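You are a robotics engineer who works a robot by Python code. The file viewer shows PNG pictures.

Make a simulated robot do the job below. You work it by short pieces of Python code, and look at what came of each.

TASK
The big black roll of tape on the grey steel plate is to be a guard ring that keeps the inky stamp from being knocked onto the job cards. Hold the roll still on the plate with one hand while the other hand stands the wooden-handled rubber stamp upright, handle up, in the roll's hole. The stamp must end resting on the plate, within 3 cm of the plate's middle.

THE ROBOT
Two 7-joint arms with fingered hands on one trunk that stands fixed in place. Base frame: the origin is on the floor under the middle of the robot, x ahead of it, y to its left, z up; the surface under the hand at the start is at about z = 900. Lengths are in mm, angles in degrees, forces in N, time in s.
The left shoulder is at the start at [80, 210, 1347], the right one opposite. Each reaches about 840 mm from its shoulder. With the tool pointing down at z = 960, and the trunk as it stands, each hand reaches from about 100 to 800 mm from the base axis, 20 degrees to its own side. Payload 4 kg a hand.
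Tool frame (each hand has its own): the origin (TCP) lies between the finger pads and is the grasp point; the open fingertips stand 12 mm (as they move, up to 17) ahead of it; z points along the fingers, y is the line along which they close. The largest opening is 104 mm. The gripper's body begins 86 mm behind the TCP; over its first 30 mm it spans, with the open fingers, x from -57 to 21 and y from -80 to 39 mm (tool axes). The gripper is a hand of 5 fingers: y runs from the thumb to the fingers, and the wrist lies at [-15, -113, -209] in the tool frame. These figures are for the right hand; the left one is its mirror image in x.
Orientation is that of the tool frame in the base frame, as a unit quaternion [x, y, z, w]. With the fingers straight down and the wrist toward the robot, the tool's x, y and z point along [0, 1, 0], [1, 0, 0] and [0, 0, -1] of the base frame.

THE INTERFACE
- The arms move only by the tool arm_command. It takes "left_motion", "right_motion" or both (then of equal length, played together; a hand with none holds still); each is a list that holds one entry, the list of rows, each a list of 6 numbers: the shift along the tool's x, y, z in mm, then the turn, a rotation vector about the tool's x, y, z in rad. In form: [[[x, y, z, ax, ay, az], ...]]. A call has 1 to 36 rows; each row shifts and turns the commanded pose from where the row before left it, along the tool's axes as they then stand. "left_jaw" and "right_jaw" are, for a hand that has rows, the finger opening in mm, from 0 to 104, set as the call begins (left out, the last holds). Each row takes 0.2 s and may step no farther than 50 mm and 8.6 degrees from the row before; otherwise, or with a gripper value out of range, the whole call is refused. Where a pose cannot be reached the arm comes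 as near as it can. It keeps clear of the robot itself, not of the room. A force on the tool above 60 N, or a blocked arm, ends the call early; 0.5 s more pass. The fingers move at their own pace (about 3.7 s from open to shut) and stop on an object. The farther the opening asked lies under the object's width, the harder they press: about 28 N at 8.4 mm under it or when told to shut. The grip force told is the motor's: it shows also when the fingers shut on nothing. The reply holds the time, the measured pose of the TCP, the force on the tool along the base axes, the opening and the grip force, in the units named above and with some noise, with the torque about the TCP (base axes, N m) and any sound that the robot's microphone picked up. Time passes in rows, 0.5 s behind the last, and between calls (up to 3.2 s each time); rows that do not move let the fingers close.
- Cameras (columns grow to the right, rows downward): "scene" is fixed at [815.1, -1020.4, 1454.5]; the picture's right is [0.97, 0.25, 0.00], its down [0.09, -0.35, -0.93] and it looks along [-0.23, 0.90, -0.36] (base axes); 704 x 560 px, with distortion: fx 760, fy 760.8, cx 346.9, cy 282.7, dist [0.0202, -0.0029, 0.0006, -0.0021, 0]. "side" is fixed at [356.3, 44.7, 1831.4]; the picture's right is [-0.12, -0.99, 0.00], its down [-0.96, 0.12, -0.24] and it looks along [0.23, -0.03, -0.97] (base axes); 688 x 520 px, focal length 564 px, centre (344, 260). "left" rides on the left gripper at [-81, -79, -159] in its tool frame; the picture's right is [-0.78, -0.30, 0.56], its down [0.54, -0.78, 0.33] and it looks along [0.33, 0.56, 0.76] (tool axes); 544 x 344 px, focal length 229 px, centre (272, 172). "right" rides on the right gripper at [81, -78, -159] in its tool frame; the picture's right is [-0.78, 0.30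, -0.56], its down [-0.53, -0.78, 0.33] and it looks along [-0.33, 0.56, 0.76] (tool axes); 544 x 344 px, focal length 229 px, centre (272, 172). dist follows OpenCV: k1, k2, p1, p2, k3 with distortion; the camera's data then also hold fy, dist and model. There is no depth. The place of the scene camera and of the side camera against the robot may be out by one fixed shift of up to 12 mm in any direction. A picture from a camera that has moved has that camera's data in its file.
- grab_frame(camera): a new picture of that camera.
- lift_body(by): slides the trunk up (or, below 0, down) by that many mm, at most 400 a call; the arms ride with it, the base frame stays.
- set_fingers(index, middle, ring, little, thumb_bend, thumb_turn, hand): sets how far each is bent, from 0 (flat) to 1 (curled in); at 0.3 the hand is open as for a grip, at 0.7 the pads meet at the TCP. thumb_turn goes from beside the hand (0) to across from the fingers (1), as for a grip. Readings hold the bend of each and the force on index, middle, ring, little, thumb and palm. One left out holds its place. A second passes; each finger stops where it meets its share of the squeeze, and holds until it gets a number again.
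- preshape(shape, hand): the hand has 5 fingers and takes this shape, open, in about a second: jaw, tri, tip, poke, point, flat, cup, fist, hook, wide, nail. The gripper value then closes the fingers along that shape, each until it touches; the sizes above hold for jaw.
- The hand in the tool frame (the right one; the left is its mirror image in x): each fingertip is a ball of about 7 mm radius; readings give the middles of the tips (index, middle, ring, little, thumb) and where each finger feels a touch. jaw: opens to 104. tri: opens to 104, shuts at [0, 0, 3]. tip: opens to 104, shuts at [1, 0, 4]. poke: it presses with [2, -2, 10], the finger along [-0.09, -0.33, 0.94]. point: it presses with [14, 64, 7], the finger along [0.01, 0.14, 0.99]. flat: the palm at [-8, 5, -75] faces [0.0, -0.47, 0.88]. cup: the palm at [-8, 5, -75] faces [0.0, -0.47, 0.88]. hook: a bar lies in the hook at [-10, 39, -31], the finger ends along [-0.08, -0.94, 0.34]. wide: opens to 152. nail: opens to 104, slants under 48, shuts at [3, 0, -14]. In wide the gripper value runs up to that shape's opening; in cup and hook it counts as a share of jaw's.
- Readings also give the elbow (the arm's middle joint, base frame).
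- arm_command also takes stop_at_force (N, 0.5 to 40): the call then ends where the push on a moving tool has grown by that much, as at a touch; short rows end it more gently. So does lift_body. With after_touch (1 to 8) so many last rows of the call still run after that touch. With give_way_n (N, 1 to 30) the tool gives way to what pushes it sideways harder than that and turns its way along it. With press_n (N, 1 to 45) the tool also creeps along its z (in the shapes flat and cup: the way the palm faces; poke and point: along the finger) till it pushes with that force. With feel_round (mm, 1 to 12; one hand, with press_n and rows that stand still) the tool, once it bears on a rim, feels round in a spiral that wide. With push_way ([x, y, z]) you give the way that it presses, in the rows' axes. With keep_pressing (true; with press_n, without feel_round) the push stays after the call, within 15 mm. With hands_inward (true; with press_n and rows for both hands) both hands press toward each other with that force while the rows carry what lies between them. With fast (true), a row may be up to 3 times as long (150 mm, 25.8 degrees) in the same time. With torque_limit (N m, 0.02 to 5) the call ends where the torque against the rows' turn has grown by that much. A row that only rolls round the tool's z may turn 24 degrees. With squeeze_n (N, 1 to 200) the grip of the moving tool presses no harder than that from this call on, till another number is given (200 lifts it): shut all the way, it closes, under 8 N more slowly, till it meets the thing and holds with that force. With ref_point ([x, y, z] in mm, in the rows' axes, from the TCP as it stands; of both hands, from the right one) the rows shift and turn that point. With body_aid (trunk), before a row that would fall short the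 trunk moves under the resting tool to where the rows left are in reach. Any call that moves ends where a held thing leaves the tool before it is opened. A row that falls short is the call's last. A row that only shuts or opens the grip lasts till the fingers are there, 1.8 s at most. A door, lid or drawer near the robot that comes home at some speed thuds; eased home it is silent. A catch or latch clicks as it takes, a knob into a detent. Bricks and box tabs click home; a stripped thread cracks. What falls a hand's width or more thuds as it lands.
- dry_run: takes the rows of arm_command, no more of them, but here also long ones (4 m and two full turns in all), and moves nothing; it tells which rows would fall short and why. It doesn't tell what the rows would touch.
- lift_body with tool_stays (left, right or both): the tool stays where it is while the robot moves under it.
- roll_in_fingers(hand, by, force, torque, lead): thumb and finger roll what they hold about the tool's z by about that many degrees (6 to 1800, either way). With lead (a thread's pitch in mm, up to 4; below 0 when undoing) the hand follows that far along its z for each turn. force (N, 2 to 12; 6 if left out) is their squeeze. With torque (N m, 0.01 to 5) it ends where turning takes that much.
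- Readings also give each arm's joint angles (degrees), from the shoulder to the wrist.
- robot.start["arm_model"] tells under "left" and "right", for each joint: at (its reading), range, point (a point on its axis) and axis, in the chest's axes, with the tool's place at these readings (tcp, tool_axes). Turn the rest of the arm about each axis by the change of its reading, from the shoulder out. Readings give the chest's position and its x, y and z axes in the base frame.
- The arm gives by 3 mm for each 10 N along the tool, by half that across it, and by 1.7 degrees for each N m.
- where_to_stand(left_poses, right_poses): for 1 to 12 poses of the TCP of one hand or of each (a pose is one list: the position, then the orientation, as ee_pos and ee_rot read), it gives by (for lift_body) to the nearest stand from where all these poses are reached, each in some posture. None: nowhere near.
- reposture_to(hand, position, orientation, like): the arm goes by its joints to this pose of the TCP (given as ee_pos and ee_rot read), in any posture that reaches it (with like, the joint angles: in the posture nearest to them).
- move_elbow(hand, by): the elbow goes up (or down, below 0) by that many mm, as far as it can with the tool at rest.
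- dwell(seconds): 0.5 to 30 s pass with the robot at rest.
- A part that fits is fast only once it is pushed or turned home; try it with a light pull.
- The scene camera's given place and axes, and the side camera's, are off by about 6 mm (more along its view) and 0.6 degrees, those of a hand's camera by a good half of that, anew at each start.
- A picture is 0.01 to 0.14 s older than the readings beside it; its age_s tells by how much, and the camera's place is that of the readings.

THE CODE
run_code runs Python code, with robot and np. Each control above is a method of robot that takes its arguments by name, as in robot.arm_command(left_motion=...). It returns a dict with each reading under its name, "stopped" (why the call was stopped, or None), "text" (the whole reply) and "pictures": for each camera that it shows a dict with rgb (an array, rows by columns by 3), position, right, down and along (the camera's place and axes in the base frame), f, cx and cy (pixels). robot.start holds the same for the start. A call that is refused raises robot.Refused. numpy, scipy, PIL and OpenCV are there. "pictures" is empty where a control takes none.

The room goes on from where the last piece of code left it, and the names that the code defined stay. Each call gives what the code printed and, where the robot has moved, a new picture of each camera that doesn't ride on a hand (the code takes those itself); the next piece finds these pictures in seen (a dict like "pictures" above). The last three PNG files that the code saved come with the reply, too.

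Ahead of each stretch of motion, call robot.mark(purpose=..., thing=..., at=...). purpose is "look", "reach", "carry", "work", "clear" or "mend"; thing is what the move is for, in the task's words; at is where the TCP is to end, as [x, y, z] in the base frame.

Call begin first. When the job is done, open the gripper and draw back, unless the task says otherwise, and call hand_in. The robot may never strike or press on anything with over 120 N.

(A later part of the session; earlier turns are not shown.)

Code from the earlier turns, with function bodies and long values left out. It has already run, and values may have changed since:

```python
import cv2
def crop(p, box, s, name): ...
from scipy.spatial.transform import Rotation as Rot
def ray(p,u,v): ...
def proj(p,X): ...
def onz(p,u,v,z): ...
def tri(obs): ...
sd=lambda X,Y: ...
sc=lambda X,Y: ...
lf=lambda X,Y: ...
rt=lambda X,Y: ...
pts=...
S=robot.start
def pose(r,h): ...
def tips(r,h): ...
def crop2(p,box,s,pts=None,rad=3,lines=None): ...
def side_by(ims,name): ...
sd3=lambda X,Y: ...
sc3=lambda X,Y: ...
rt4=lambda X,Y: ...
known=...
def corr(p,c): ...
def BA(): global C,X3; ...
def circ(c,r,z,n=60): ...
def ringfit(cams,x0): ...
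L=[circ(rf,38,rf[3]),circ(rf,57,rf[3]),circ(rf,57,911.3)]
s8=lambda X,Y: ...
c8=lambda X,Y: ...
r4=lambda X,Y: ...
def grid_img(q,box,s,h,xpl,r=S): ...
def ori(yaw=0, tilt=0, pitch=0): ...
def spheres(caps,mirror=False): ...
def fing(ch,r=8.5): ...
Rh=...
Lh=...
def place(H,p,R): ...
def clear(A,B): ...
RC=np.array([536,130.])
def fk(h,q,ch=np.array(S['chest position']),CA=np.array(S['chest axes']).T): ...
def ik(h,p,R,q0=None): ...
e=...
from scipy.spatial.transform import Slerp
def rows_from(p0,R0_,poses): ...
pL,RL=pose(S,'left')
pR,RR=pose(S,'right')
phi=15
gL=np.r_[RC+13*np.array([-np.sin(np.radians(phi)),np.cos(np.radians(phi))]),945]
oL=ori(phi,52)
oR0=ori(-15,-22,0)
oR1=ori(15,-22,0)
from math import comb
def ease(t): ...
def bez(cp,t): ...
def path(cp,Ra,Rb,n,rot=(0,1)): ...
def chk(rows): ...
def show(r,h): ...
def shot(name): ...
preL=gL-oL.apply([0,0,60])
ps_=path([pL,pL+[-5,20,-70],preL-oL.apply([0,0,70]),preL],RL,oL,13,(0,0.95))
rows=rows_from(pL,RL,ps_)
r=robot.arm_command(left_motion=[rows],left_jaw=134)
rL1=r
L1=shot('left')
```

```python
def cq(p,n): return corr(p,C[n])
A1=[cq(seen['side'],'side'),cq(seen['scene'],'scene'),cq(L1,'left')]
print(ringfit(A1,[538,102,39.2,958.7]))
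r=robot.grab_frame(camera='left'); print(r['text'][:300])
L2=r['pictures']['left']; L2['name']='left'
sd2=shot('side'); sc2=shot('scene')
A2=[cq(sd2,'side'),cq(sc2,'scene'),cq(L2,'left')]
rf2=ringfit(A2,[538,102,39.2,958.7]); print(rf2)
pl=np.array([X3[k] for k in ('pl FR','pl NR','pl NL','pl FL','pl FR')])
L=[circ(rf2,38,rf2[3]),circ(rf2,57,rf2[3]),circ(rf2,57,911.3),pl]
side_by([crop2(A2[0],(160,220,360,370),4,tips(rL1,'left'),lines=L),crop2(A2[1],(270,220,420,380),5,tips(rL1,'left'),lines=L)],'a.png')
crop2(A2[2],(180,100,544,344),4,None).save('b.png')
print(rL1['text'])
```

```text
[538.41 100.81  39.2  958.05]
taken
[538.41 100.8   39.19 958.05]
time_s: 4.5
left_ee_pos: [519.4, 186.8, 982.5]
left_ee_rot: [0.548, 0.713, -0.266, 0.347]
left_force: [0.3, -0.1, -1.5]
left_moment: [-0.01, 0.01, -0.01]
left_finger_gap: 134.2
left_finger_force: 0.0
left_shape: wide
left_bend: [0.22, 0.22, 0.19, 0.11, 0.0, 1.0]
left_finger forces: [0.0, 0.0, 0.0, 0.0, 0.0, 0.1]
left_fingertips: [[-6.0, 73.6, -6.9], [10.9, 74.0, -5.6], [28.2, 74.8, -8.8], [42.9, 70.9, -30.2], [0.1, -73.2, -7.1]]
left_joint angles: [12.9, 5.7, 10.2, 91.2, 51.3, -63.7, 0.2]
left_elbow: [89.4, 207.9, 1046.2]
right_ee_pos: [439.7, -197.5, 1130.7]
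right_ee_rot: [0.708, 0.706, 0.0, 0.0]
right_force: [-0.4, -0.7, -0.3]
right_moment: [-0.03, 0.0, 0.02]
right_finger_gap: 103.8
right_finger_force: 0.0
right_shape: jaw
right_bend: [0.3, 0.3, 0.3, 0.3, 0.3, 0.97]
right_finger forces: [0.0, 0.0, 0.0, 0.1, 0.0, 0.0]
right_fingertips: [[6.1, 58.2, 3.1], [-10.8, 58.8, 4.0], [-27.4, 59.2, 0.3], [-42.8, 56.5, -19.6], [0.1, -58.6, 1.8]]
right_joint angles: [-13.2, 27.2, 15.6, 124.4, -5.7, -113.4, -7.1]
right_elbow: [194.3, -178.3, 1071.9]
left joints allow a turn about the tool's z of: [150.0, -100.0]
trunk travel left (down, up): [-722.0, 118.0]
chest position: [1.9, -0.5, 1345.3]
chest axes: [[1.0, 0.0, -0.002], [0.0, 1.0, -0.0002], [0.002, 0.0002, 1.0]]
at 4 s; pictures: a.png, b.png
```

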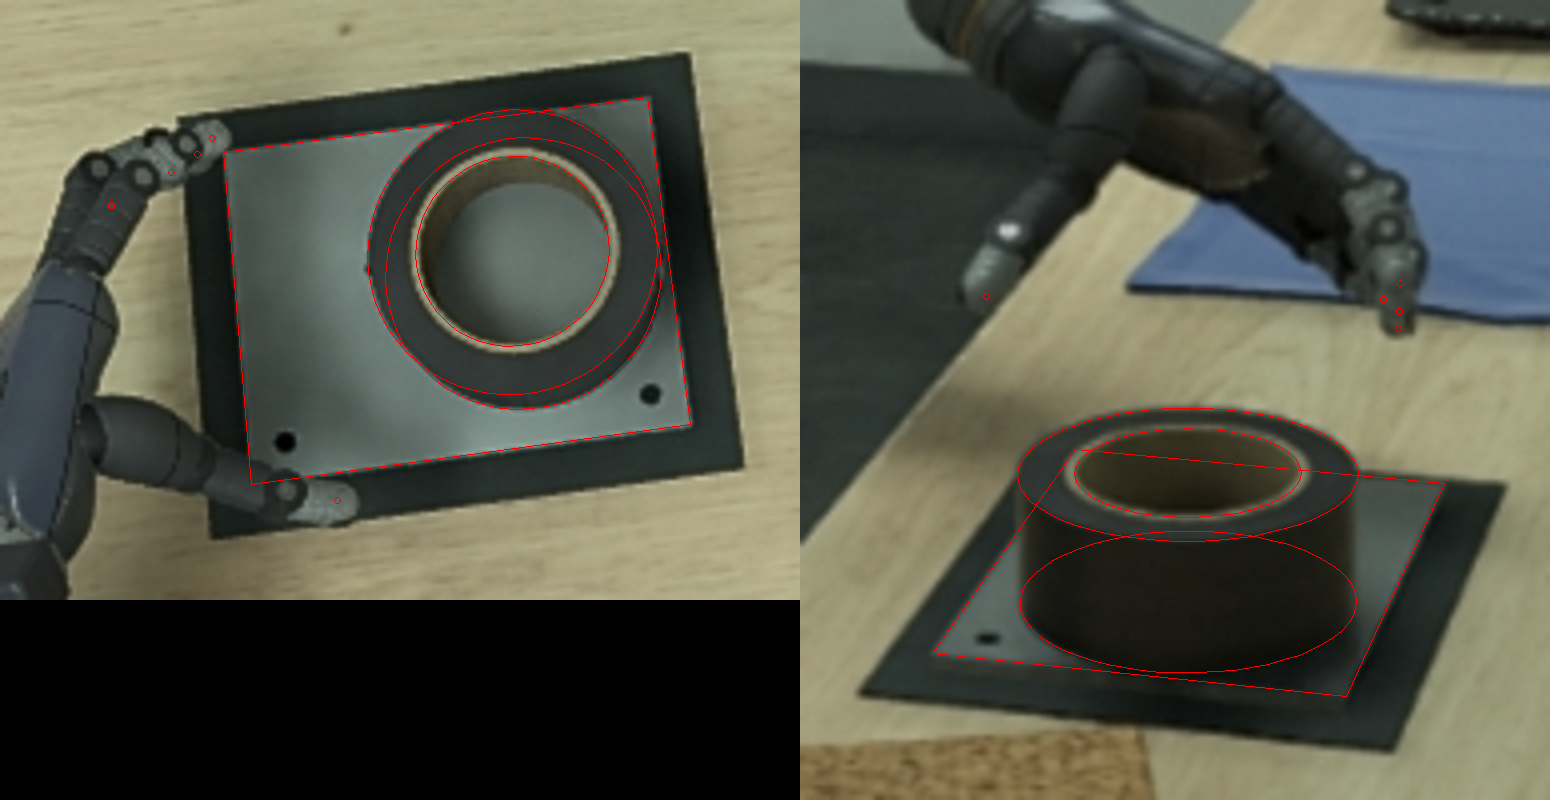

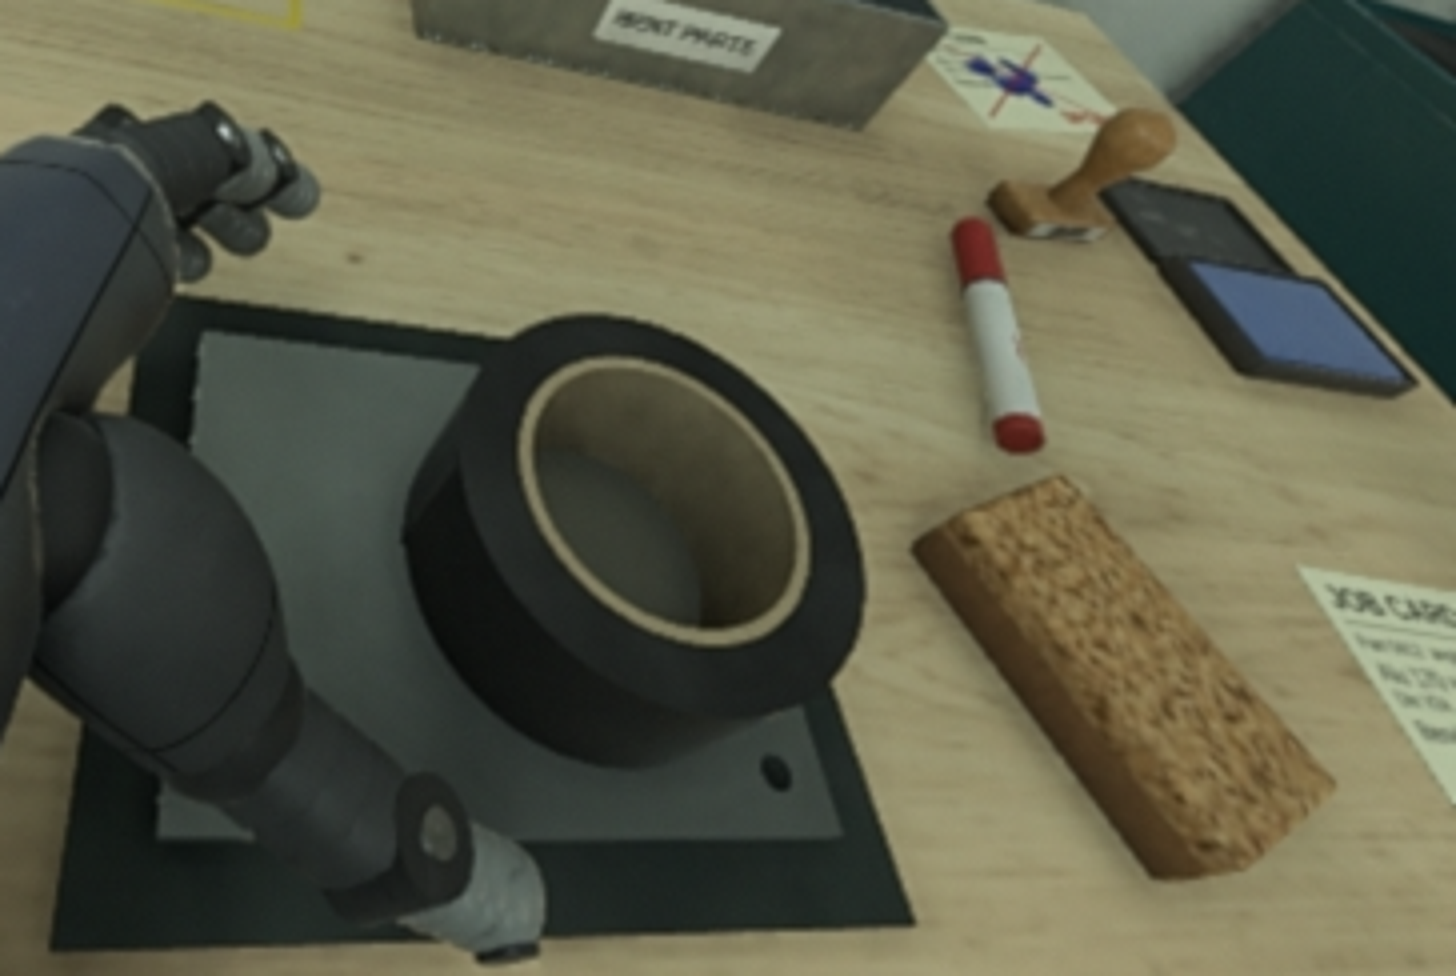

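```python
l2=lambda X,Y:(L2,180+X/4,100+Y/4); l25=lambda X,Y:(L2,X/2.5,Y/2.5)
for k,o in {'mat NR':l2(916,925),'mat NL':l2(50,950),'pl NR':l2(843,835),'pl NL':l2(156,838),'pl FL':l2(202,331),'hole R':l2(776,772),'knot':l2(355,258),'card FL':l2(1296,565),
            'tray NR':l25(1043,266),'tray NL':l25(744,192),'tray FL':l25(720,91),'tray FR':l25(962,161),'knob':l2(1137,143)}.items(): pts[k].append(o)
T1=tips(rL1,'left')
known+=[(l2(295,194),T1[0],1),(l2(246,231),T1[1],1),((sd2,160+339/4,220+505/4),T1[4],0.7),((sd2,160+215/4,220+136/4),T1[0],0.7),((sc2,270+182/5,220+290/5),T1[4],1)]
BA()
A2=[cq(sd2,'side'),cq(sc2,'scene'),cq(L2,'left')]
rf2=ringfit(A2,[538,102,39.2,958.7]); print(rf2)
PM=np.mean([X3[k] for k in ('pl FR','pl NR','pl NL','pl FL')],0); print(PM)
```

```text
{'scene': array([  1.95,   8.08, -19.81,   0.75,   0.47,   0.43]), 'side': array([ 7.51, -5.47,  2.92, -0.46,  0.12,  0.43]), 'left': array([-0.33, -4.48,  0.62,  0.11, -0.14, -0.3 ]), 'right': array([-0.45,  1.75, -0.51, -0.1 , -0.45, -0.26])} [901.4  902.09 909.4 ] [0.78 0.78 0.74] rms 0.5996488331542268 2.2008829081256898
mat FR [625.66  21.55 902.05] [0.82 0.57 0.79]
mat NR [447.4   20.96 902.08] [0.63 0.7  0.76]
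mat FL [625.43 240.26 902.14] [0.85 0.82 0.82]
mat NL [447.08 240.09 902.07] [0.63 0.58 0.83]
pl FR [606.11  41.63 909.42] [0.78 0.58 0.77]
pl NR [466.68  40.95 909.44] [0.61 0.64 0.74]
pl FL [605.79 220.97 909.36] [0.77 0.56 0.78]
pl NL [466.09 220.81 909.36] [0.61 0.58 0.79]
hole R [481.48  56.13 909.43] [0.62 0.57 0.75]
hole L [481.33 205.84 909.4 ] [0.69 0.65 0.8 ]
knob [ 755.24 -218.    962.53] [1.22 1.01 0.76]
card FL [ 563.94 -229.    901.31] [0.85 1.1  0.78]
card NL [ 459.93 -221.54  901.39] [0.78 1.02 0.84]
card FR [ 553.75 -375.51  901.57] [1.07 1.51 0.9 ]
sp FL [ 942.45 -215.62  901.35] [1.73 1.2  0.86]
sp NL [ 839.56 -236.6   901.63] [1.5  1.33 0.89]
sp FR [ 969.37 -359.16  901.39] [2.32 1.78 0.92]
sp NR [ 868.62 -378.96  901.45] [1.96 1.78 0.92]
tray NR [ 806.97 -126.84  970.22] [1.28 0.83 0.76]
tray FR [ 982.8  -126.16  970.58] [1.76 1.07 0.9 ]
tray NL [806.19 128.68 970.02] [1.19 0.63 0.83]
tray FL [983.39 129.3  970.24] [1.68 0.73 0.89]
knot [655.37 166.42 901.11] [0.88 0.59 0.82]
lab1 [804.79  46.39 949.1 ] [1.52 0.62 1.47]
lab2 [804.96 -44.12 948.17] [1.5  0.75 1.37]
cloth [757.15 411.22 904.51] [1.21 1.35 1.44]
[538.76 100.99  39.26 957.02]
[536.17 131.09 909.39]
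at 4 s; pictures: none, as the robot has not moved
```

```python
uL=np.array([-np.sin(np.radians(phi)),np.cos(np.radians(phi))])
gL=np.r_[rf2[:2]+12*uL,944.5]
robot.mark(purpose='reach',thing='big black roll of tape',at=[float(a) for a in gL])
ps_=path([preL,gL-oL.apply([0,0,25]),gL],oL,oL,8)
rows=rows_from(preL,oL,ps_); print(chk(rows))
r=robot.arm_command(left_motion=[rows]); show(r,'left'); print(gL)
cL=gL.copy()
rL2=r; L3=shot('left'); sd3_=shot('side'); sc3_=shot('scene')
A3=[cq(sd3_,'side'),cq(sc3_,'scene'),cq(L3,'left')]
rf3=ringfit(A3,rf2); print(rf3)
T=tips(r,'left'); print(T, np.linalg.norm(T[:,:2]-rf3[:2],axis=1))
L=[circ(rf3,38,rf3[3]),circ(rf3,57,rf3[3])]
crop2(A3[2],(0,0,544,344),2.5,T,lines=L).save('a.png')
side_by([crop2(A3[0],(160,220,360,370),4,T),crop2(A3[1],(270,240,420,380),5,T)],'b.png')
```

```text
(8, np.float64(15.8), np.float64(0.0))
stopped: None
time_s: 6.4
left_ee_pos: [534.0, 111.9, 946.4]
left_ee_rot: [0.547, 0.714, -0.267, 0.347]
left_force: [0.5, 0.2, 0.3]
left_moment: [0.0, -0.02, -0.03]
left_finger_gap: 134.2
left_finger_force: 0.0
left_shape: wide
left_bend: [0.22, 0.22, 0.19, 0.11, 0.0, 1.0]
left_finger forces: [0.0, 0.0, 0.0, 0.0, 0.1, 0.0]
left_fingertips: [[-6.0, 73.6, -6.9], [10.9, 74.0, -5.6], [28.2, 74.8, -8.8], [42.9, 70.9, -30.2], [0.1, -73.2, -7.1]]
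left_joint angles: [4.5, 4.0, 3.6, 85.8, 48.2, -47.6, 5.3]
left_elbow: [78.9, 210.2, 1046.4]
left joints allow a turn about the tool's z of: [140.0, -190.0]
trunk travel left (down, up): [-722.0, 118.0]
chest position: [2.0, -0.7, 1345.3]
chest axes: [[1.0, 0.0, -0.0021], [0.0, 1.0, -0.0001], [0.0021, 0.0001, 1.0]]
[535.65 112.58 944.5 ]
[539.15 100.44  39.28 957.72]
[[604.64 132.68 955.26]
 [602.57 141.85 941.15]
 [599.9  154.79 929.51]
 [589.41 178.81 931.15]
 [461.85  98.36 950.82]] [73.   75.74 81.52 93.1  77.33]
at 6 s; pictures: scene, side, a.png, b.png
```

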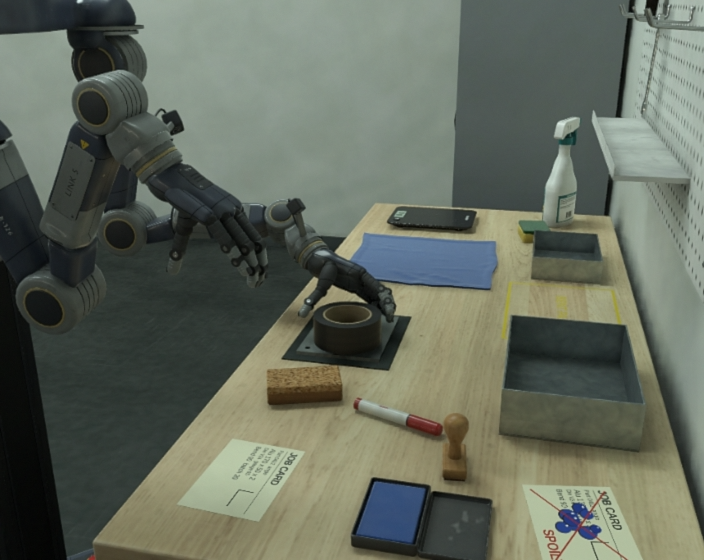

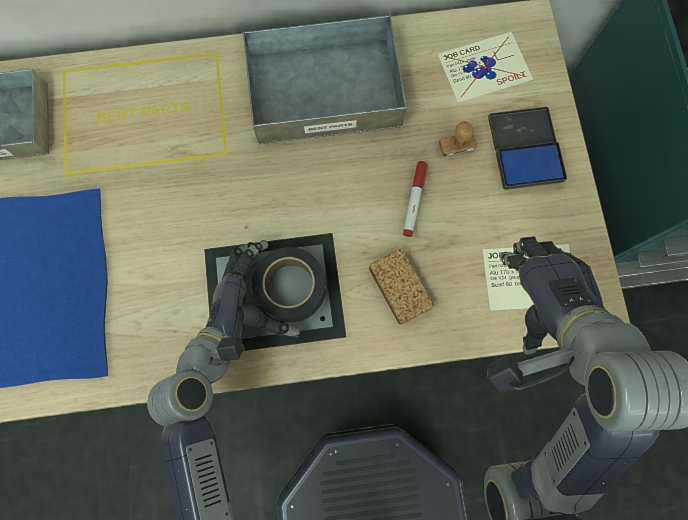

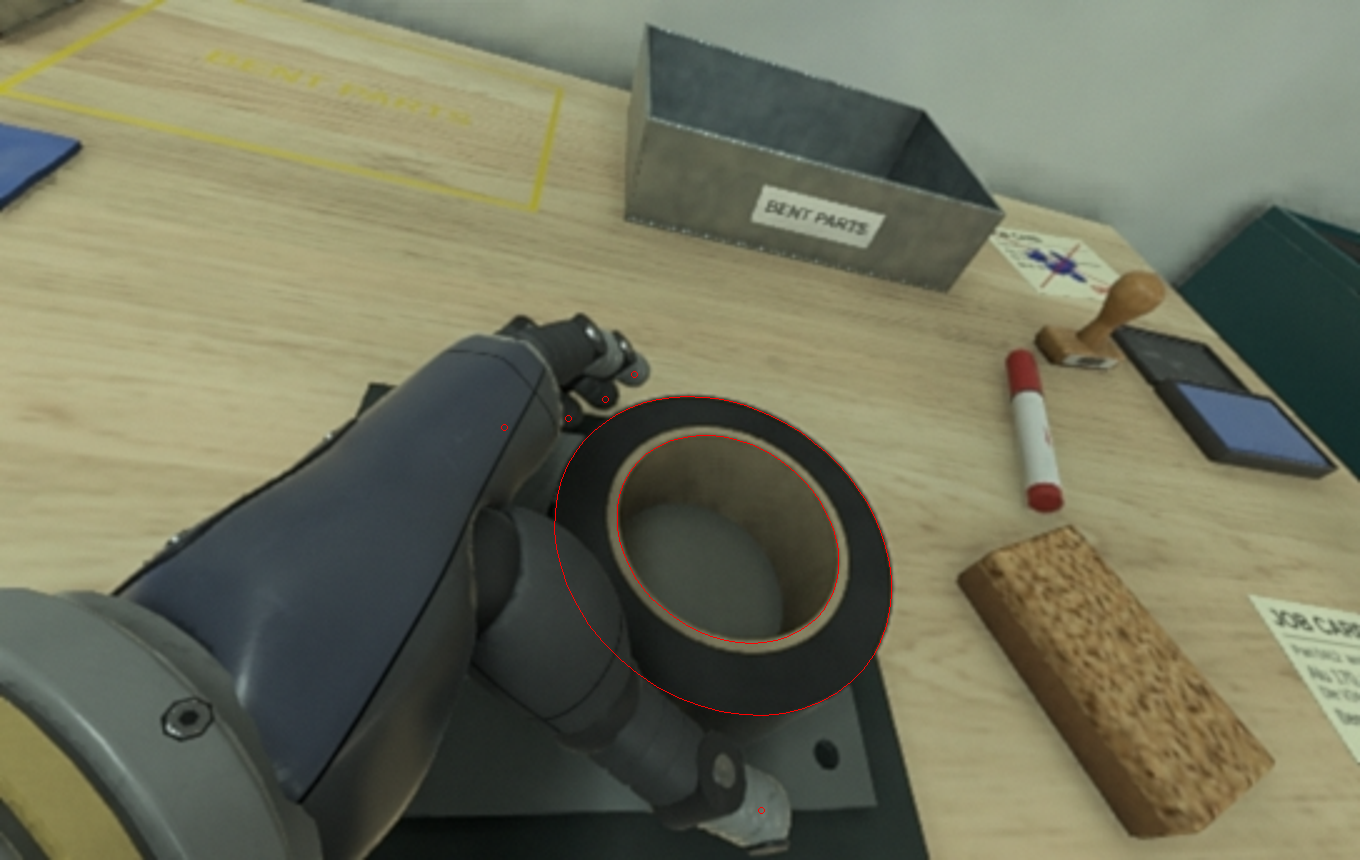

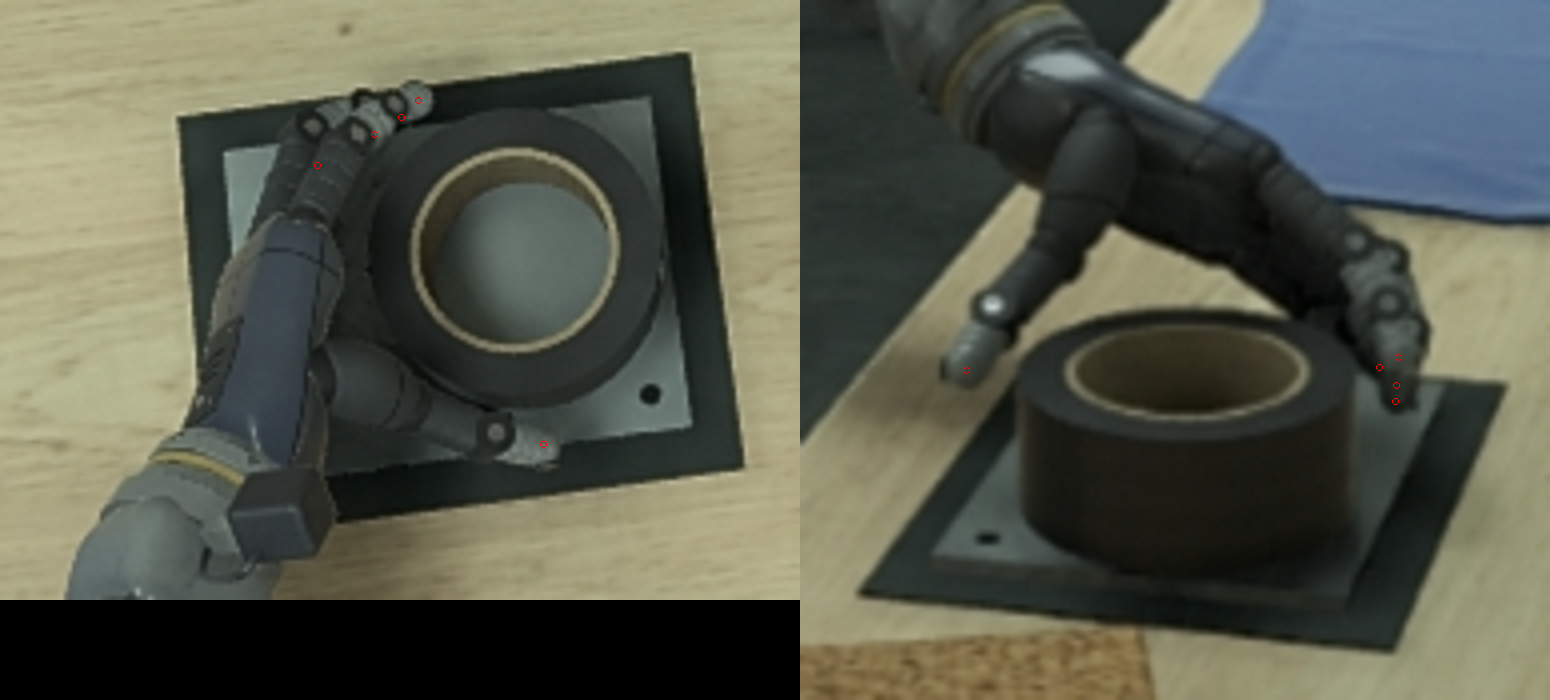

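```python
g2=cL+oL.apply([0,1.8,0])+np.r_[-2.5*uL,-4]
robot.mark(purpose='reach',thing='big black roll of tape',at=[float(a) for a in g2])
rows=rows_from(cL,oL,[((cL+g2)/2,oL),(g2,oL)])+[[0]*6]*5
r=robot.arm_command(left_motion=[rows],left_jaw=104,squeeze_n=12); show(r,'left'); cL=g2.copy(); print(cL)
def look_roll(r,x0):
    global A3
    A3=[cq(shot('side'),'side'),cq(shot('scene'),'scene'),cq(shot('left'),'left')]
    f=ringfit(A3,x0); print('ring',f)
    T=tips(r,'left'); print(T, np.linalg.norm(T[:,:2]-f[:2],axis=1))
    L=[circ(f,38,f[3]),circ(f,57,f[3])]
    crop2(A3[2],(0,0,544,344),2.5,T,lines=L).save('a.png')
    side_by([crop2(A3[0],(160,220,360,370),4,T),crop2(A3[1],(270,240,420,380),5,T,lines=L+[circ(f,57,909.4)])],'b.png')
    return f
rf4=look_roll(r,rf3)
```

```text
stopped: None
time_s: 7.9
left_ee_pos: [534.9, 110.7, 942.1]
left_ee_rot: [0.548, 0.713, -0.267, 0.346]
left_force: [-0.5, 1.1, 3.3]
left_mean force: [-0.7, 1.11, 2.44]
left_moment: [-0.03, 0.01, 0.02]
left_finger_gap: 108.3
left_finger_force: 12.0
left_shape: wide
left_bend: [0.28, 0.29, 0.32, 0.32, 0.34, 0.97]
left_finger forces: [9.5, 1.5, 0.0, 0.1, 12.3, 0.1]
left_fingertips: [[-5.0, 63.2, 1.3], [11.0, 61.4, 1.9], [27.0, 56.9, -0.1], [43.4, 56.3, -18.0], [-0.5, -61.0, 1.2]]
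left_touch: [[-7.1, 55.9, -8.0], [9.4, 55.8, 3.8], -, -, [-2.0, -55.8, -2.9]]
left_joint angles: [4.4, 4.2, 3.4, 84.7, 48.7, -46.9, 4.7]
left_elbow: [81.1, 207.7, 1043.6]
left joints allow a turn about the tool's z of: [120.0, -190.0]
trunk travel left (down, up): [-722.0, 118.0]
chest position: [2.1, -0.4, 1346.7]
chest axes: [[1.0, 0.0, -0.0015], [0.0, 1.0, -0.0002], [0.0015, 0.0002, 1.0]]
[538.04 110.63 940.5 ]
ring [540.04  98.46  39.25 957.15]
[[597.04 122.94 945.13]
 [592.87 131.57 932.18]
 [585.56 141.49 920.85]
 [578.77 164.73 919.01]
 [476.26  93.84 941.84]] [62.03 62.35 62.64 76.76 63.95]
at 8 s; pictures: scene, side, a.png, b.png
```

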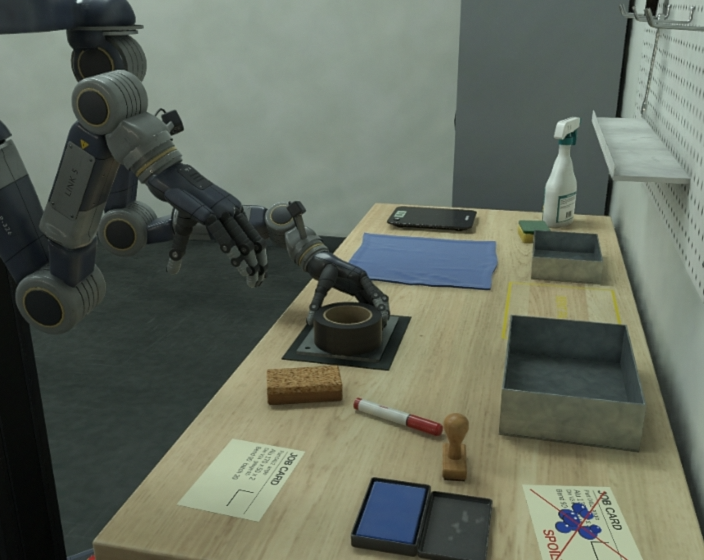

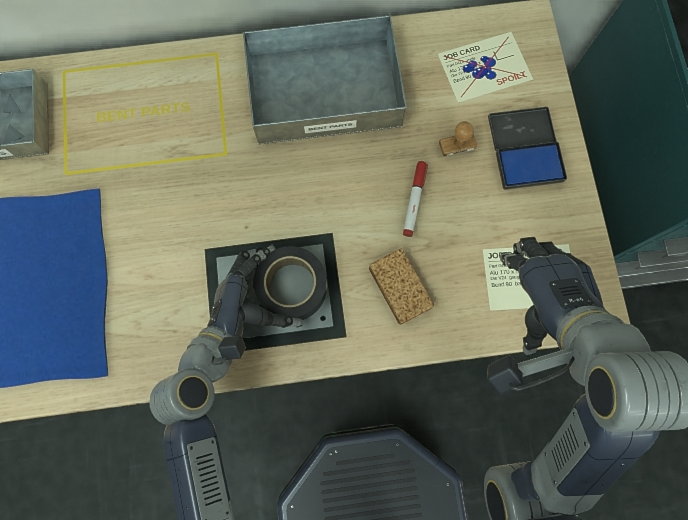

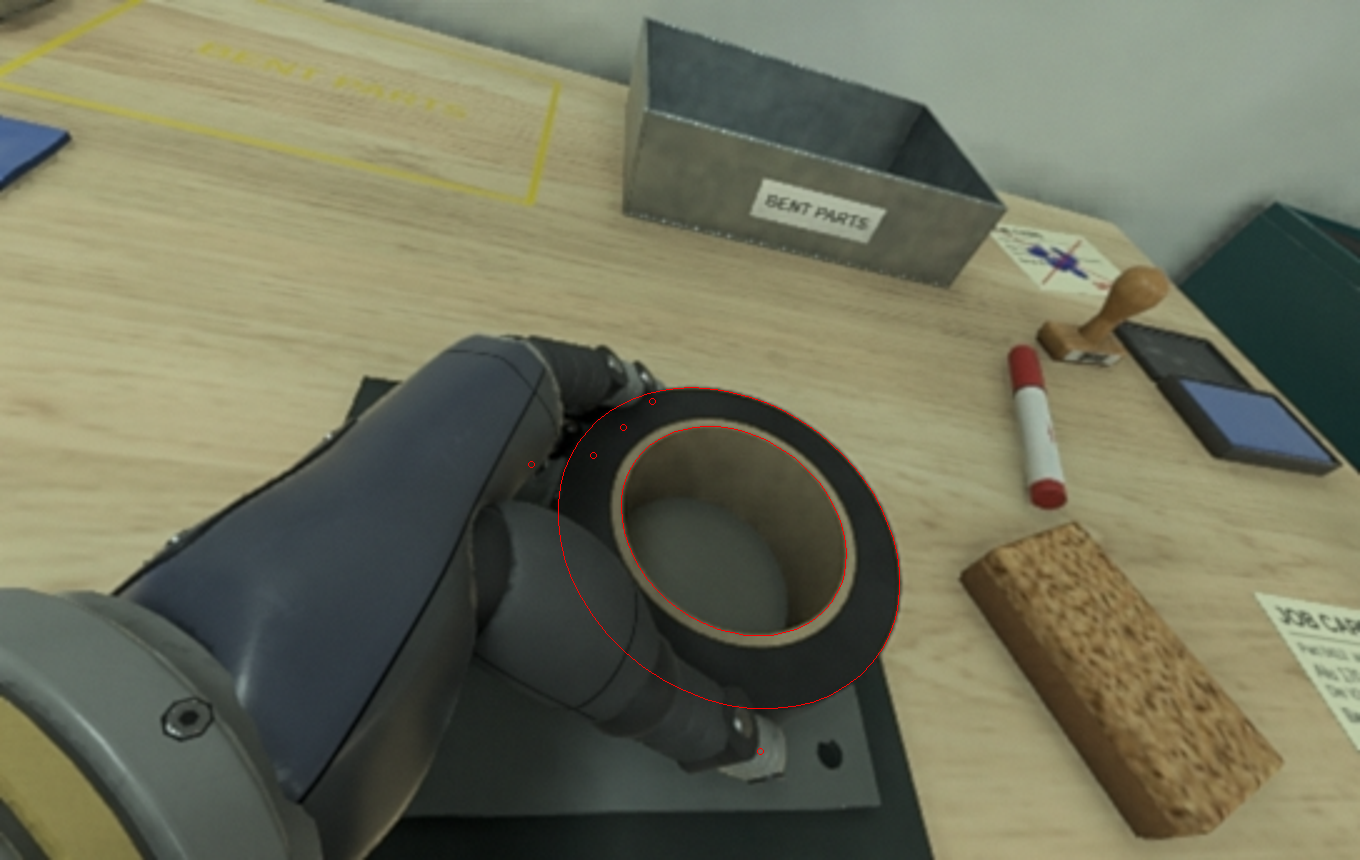

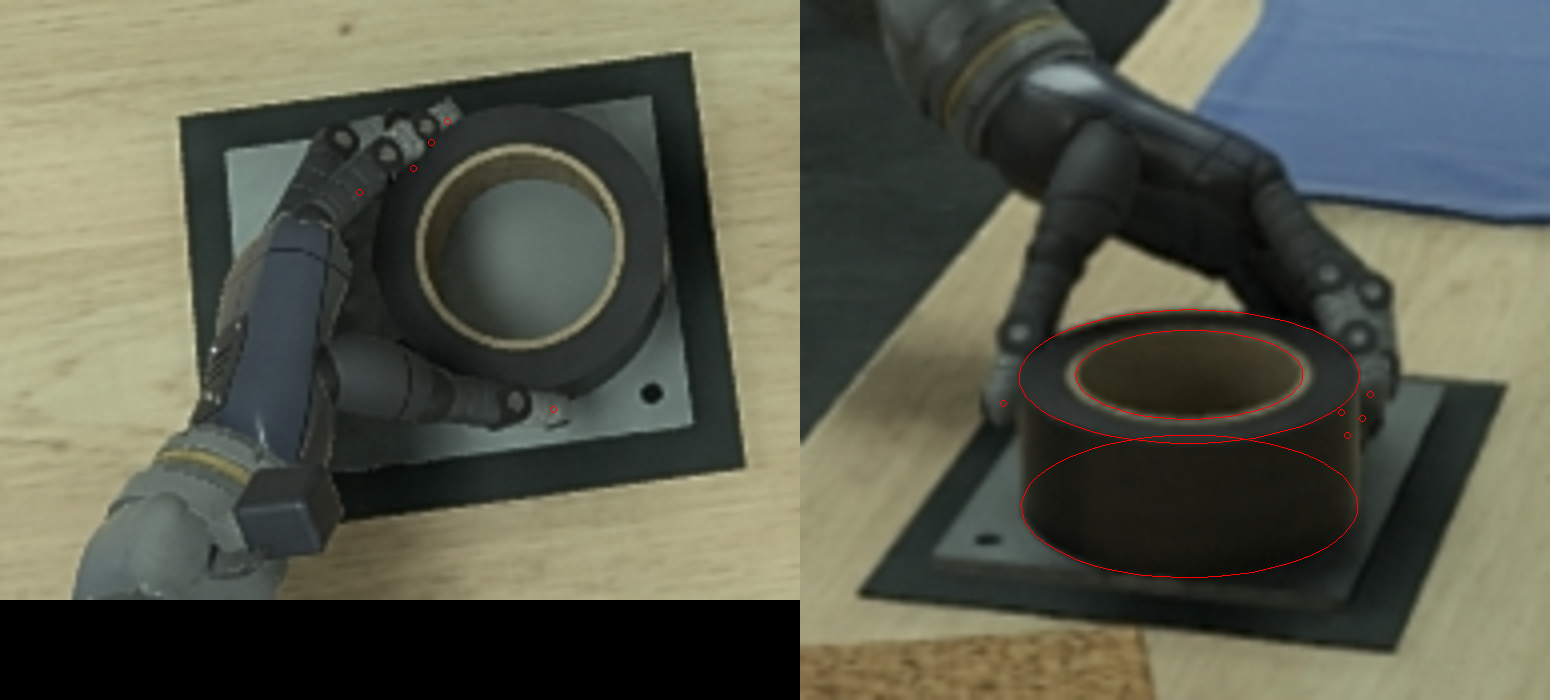

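```python
def shift(a,b,box):
    g=[cv2.cvtColor(np.ascontiguousarray(i['rgb'][box[1]:box[3],box[0]:box[2]]),cv2.COLOR_RGB2GRAY).astype(np.float32) for i in (a,b)]
    W=np.eye(2,3,dtype=np.float32); cv2.findTransformECC(g[0],g[1],W,cv2.MOTION_TRANSLATION); return W[:,2]
print('plate',shift(sd3_,A3[0],(315,312,355,345)),'cork',shift(sd3_,A3[0],(360,240,445,330)))
d=PM[:2]-rf4[:2]; d=d/np.linalg.norm(d)*15
g3=cL+np.r_[d,0]
robot.mark(purpose='mend',thing='big black roll of tape',at=[float(a) for a in g3])
rows=rows_from(cL,oL,path([cL,(cL+g3)/2+[0,0,1.2],g3],oL,oL,5))
r=robot.arm_command(left_motion=[rows]); show(r,'left'); cL=g3.copy(); print(cL)
rf5=look_roll(r,rf4+np.r_[d,0,0]); print('off middle',np.linalg.norm(rf5[:2]-PM[:2]))
print('plate',shift(sd3_,A3[0],(315,312,355,345)),'cork',shift(sd3_,A3[0],(360,240,445,330)))
rL5=r
```

```text
plate [ 0.22 -0.2 ] cork [-0.01  0.01]
stopped: None
time_s: 9.4
left_ee_pos: [536.0, 124.9, 942.5]
left_ee_rot: [0.548, 0.713, -0.266, 0.347]
left_force: [0.3, -1.1, 2.1]
left_moment: [0.02, 0.02, 0.01]
left_finger_gap: 107.2
left_finger_force: 11.1
left_shape: wide
left_bend: [0.28, 0.29, 0.32, 0.32, 0.33, 0.97]
left_finger forces: [7.6, 1.4, 0.0, 0.0, 9.2, 0.1]
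left_fingertips: [[-5.0, 63.2, 1.3], [11.7, 61.1, 2.9], [27.0, 56.9, -0.1], [43.4, 56.3, -18.0], [-1.3, -61.8, 1.5]]
left_touch: [[-8.1, 55.9, -6.5], [8.9, 54.8, 4.7], -, -, [-1.8, -54.4, -1.8]]
left_joint angles: [5.9, 4.5, 4.6, 84.4, 50.0, -48.8, 2.5]
left_elbow: [85.4, 207.1, 1046.7]
left joints allow a turn about the tool's z of: [120.0, -190.0]
trunk travel left (down, up): [-722.0, 118.0]
chest position: [2.6, -0.8, 1346.7]
chest axes: [[1.0, 0.0, -0.0019], [0.0, 1.0, 0.0], [0.0019, 0.0, 1.0]]
[536.27 125.52 940.5 ]
ring [540.26 112.2   39.29 956.29]
[[598.12 137.22 945.69]
 [593.77 145.43 931.57]
 [586.68 155.76 921.38]
 [579.86 178.99 919.54]
 [476.8  107.05 942.53]] [63.04 62.99 63.66 77.65 63.67]
off middle 19.327140553018367
plate [-0.51 -0.13] cork [-0.01 -0.  ]
at 9 s; pictures: scene, side, a.png, b.png
```

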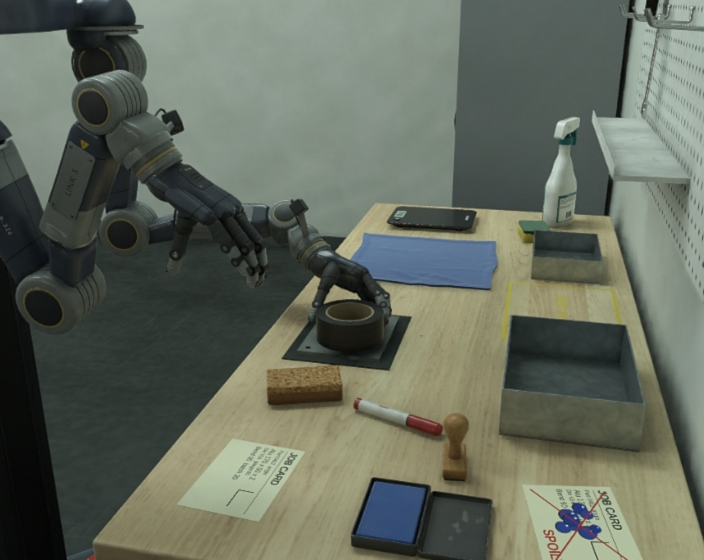

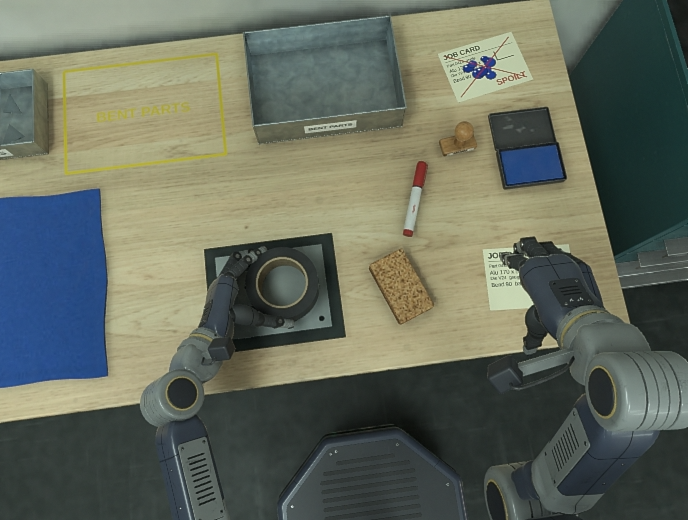

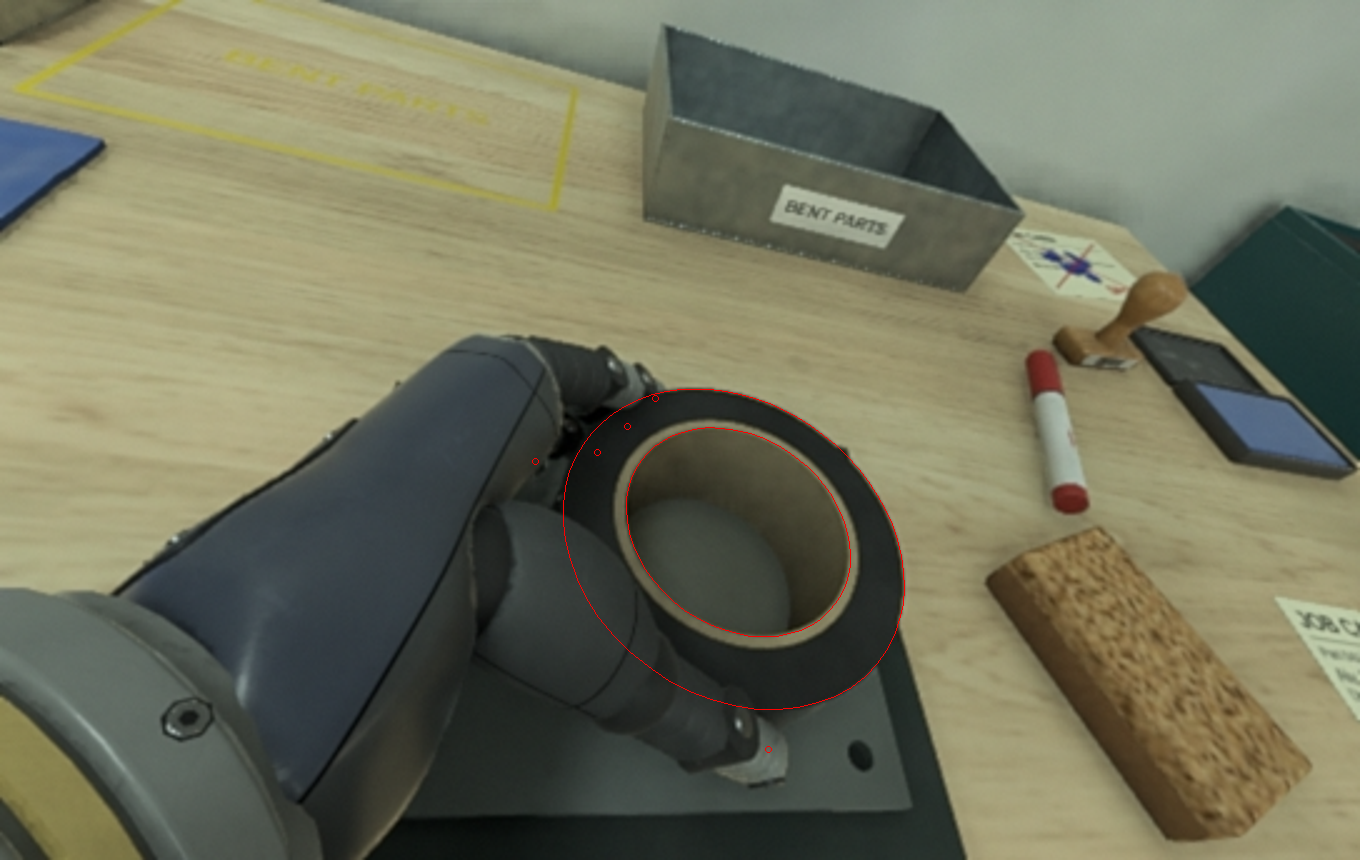

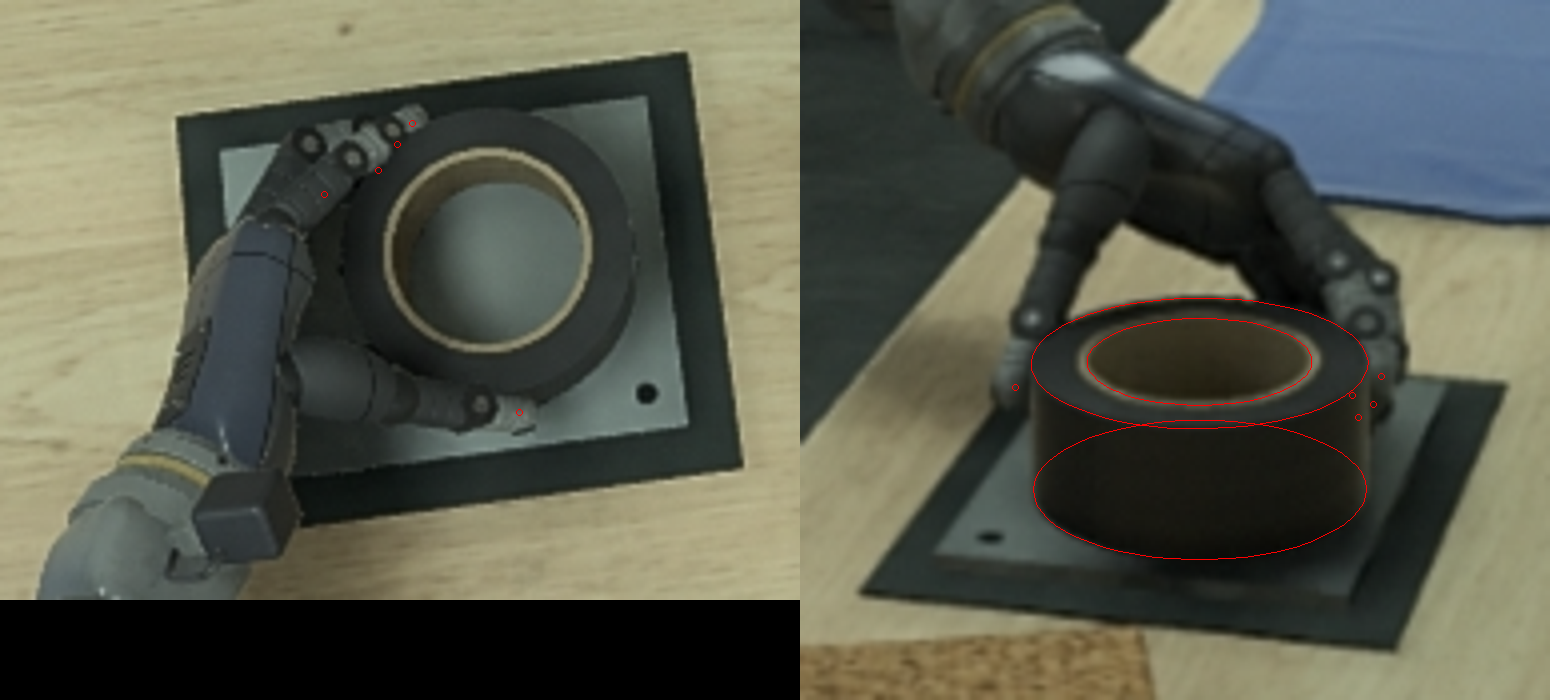

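```python
K=X3['knob'].copy()
oR0=ori(-15,-22,4)
gR=K-oR0.apply([-2.5,0,2])
robot.mark(purpose='reach',thing='wooden-handled rubber stamp',at=[float(a) for a in gR])
r=robot.preshape(shape='tri',hand='right'); print(r['right_fingertips'])
preR=gR-oR0.apply([0,0,50])
pR,RR=pose(r,'right')
ps_=path([pR,pR+[130,-20,0],preR-oR0.apply([0,0,70]),preR],RR,oR0,14,(0,0.9))
rows=rows_from(pR,RR,ps_); print(chk(rows))
r=robot.arm_command(right_motion=[rows],right_jaw=56); show(r,'both'); print(preR,oR0.as_quat()); cR=preR.copy()
rR1=r; R1=shot('right'); sd4=shot('side'); sc4=shot('scene'); L4=shot('left')
TT=np.vstack([tips(r,'right'),K])
crop2(cq(R1,'right'),(0,0,544,344),2.5,TT).save('a.png')
side_by([crop2(cq(sd4,'side'),(400,60,560,220),5,TT),crop2(cq(sc4,'scene'),(380,320,540,500),5,TT)],'b.png')
print(ringfit([cq(sd4,'side'),cq(L4,'left')],rf5))
```

```text
[[7.6, 58.0, 3.2], [-9.4, 59.9, 3.9], [-24.7, -7.1, -51.7], [-35.8, -8.7, -55.9], [0.1, -58.6, 1.8]]
(14, np.float64(37.1), np.float64(3.2))
stopped: None
time_s: 14.2
left_ee_pos: [536.1, 125.7, 941.6]
left_ee_rot: [0.548, 0.714, -0.267, 0.346]
left_force: [-0.9, 1.3, 2.2]
left_moment: [0.02, 0.01, 0.03]
left_finger_gap: 105.6
left_finger_force: 9.0
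left_shape: wide
left_bend: [0.27, 0.3, 0.32, 0.34, 0.22, 0.97]
left_finger forces: [8.4, 1.6, 0.0, 0.1, 10.1, 0.0]
left_fingertips: [[-7.6, 62.9, 1.1], [11.1, 59.3, 2.6], [27.0, 56.9, -0.1], [42.9, 55.1, -17.9], [-1.2, -61.7, 0.9]]
left_touch: [[-8.9, 52.5, -12.5], [9.6, 54.7, 4.4], -, -, [-3.7, -47.5, -17.9]]
left_joint angles: [5.9, 4.4, 4.7, 84.6, 50.0, -49.0, 2.5]
left_elbow: [82.7, 205.3, 1045.9]
right_ee_pos: [745.0, -230.3, 1010.7]
right_ee_rot: [0.783, 0.592, 0.171, -0.089]
right_force: [0.3, -0.3, 0.0]
right_moment: [-0.02, 0.0, 0.03]
right_finger_gap: 55.5
right_finger_force: 0.0
right_shape: tri
right_bend: [0.48, 0.49, 0.95, 0.96, 0.5, 1.0]
right_finger forces: [0.0, 0.1, 0.1, 0.0, 0.0, 0.0]
right_fingertips: [[8.6, 34.2, 3.8], [-7.6, 34.9, 4.3], [-24.8, -7.4, -55.7], [-36.2, -7.6, -61.6], [-0.8, -35.7, 2.7]]
right_joint angles: [-0.9, 53.4, 24.1, 43.4, 1.9, -52.8, 1.5]
right_elbow: [307.4, -199.3, 1154.5]
right joints allow a turn about the tool's z of: [60.0, -50.0]
trunk travel left (down, up): [-722.0, 118.0]
chest position: [3.4, -0.2, 1347.3]
chest axes: [[1.0, 0.0001, -0.0025], [-0.0001, 1.0, 0.0], [0.0025, 0.0, 1.0]]
[ 747.3  -233.6  1011.56] [ 0.78  0.59  0.17 -0.09]
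[539.76 111.3   39.29 957.94]
at 14 s; pictures: scene, side, a.png, b.png
```

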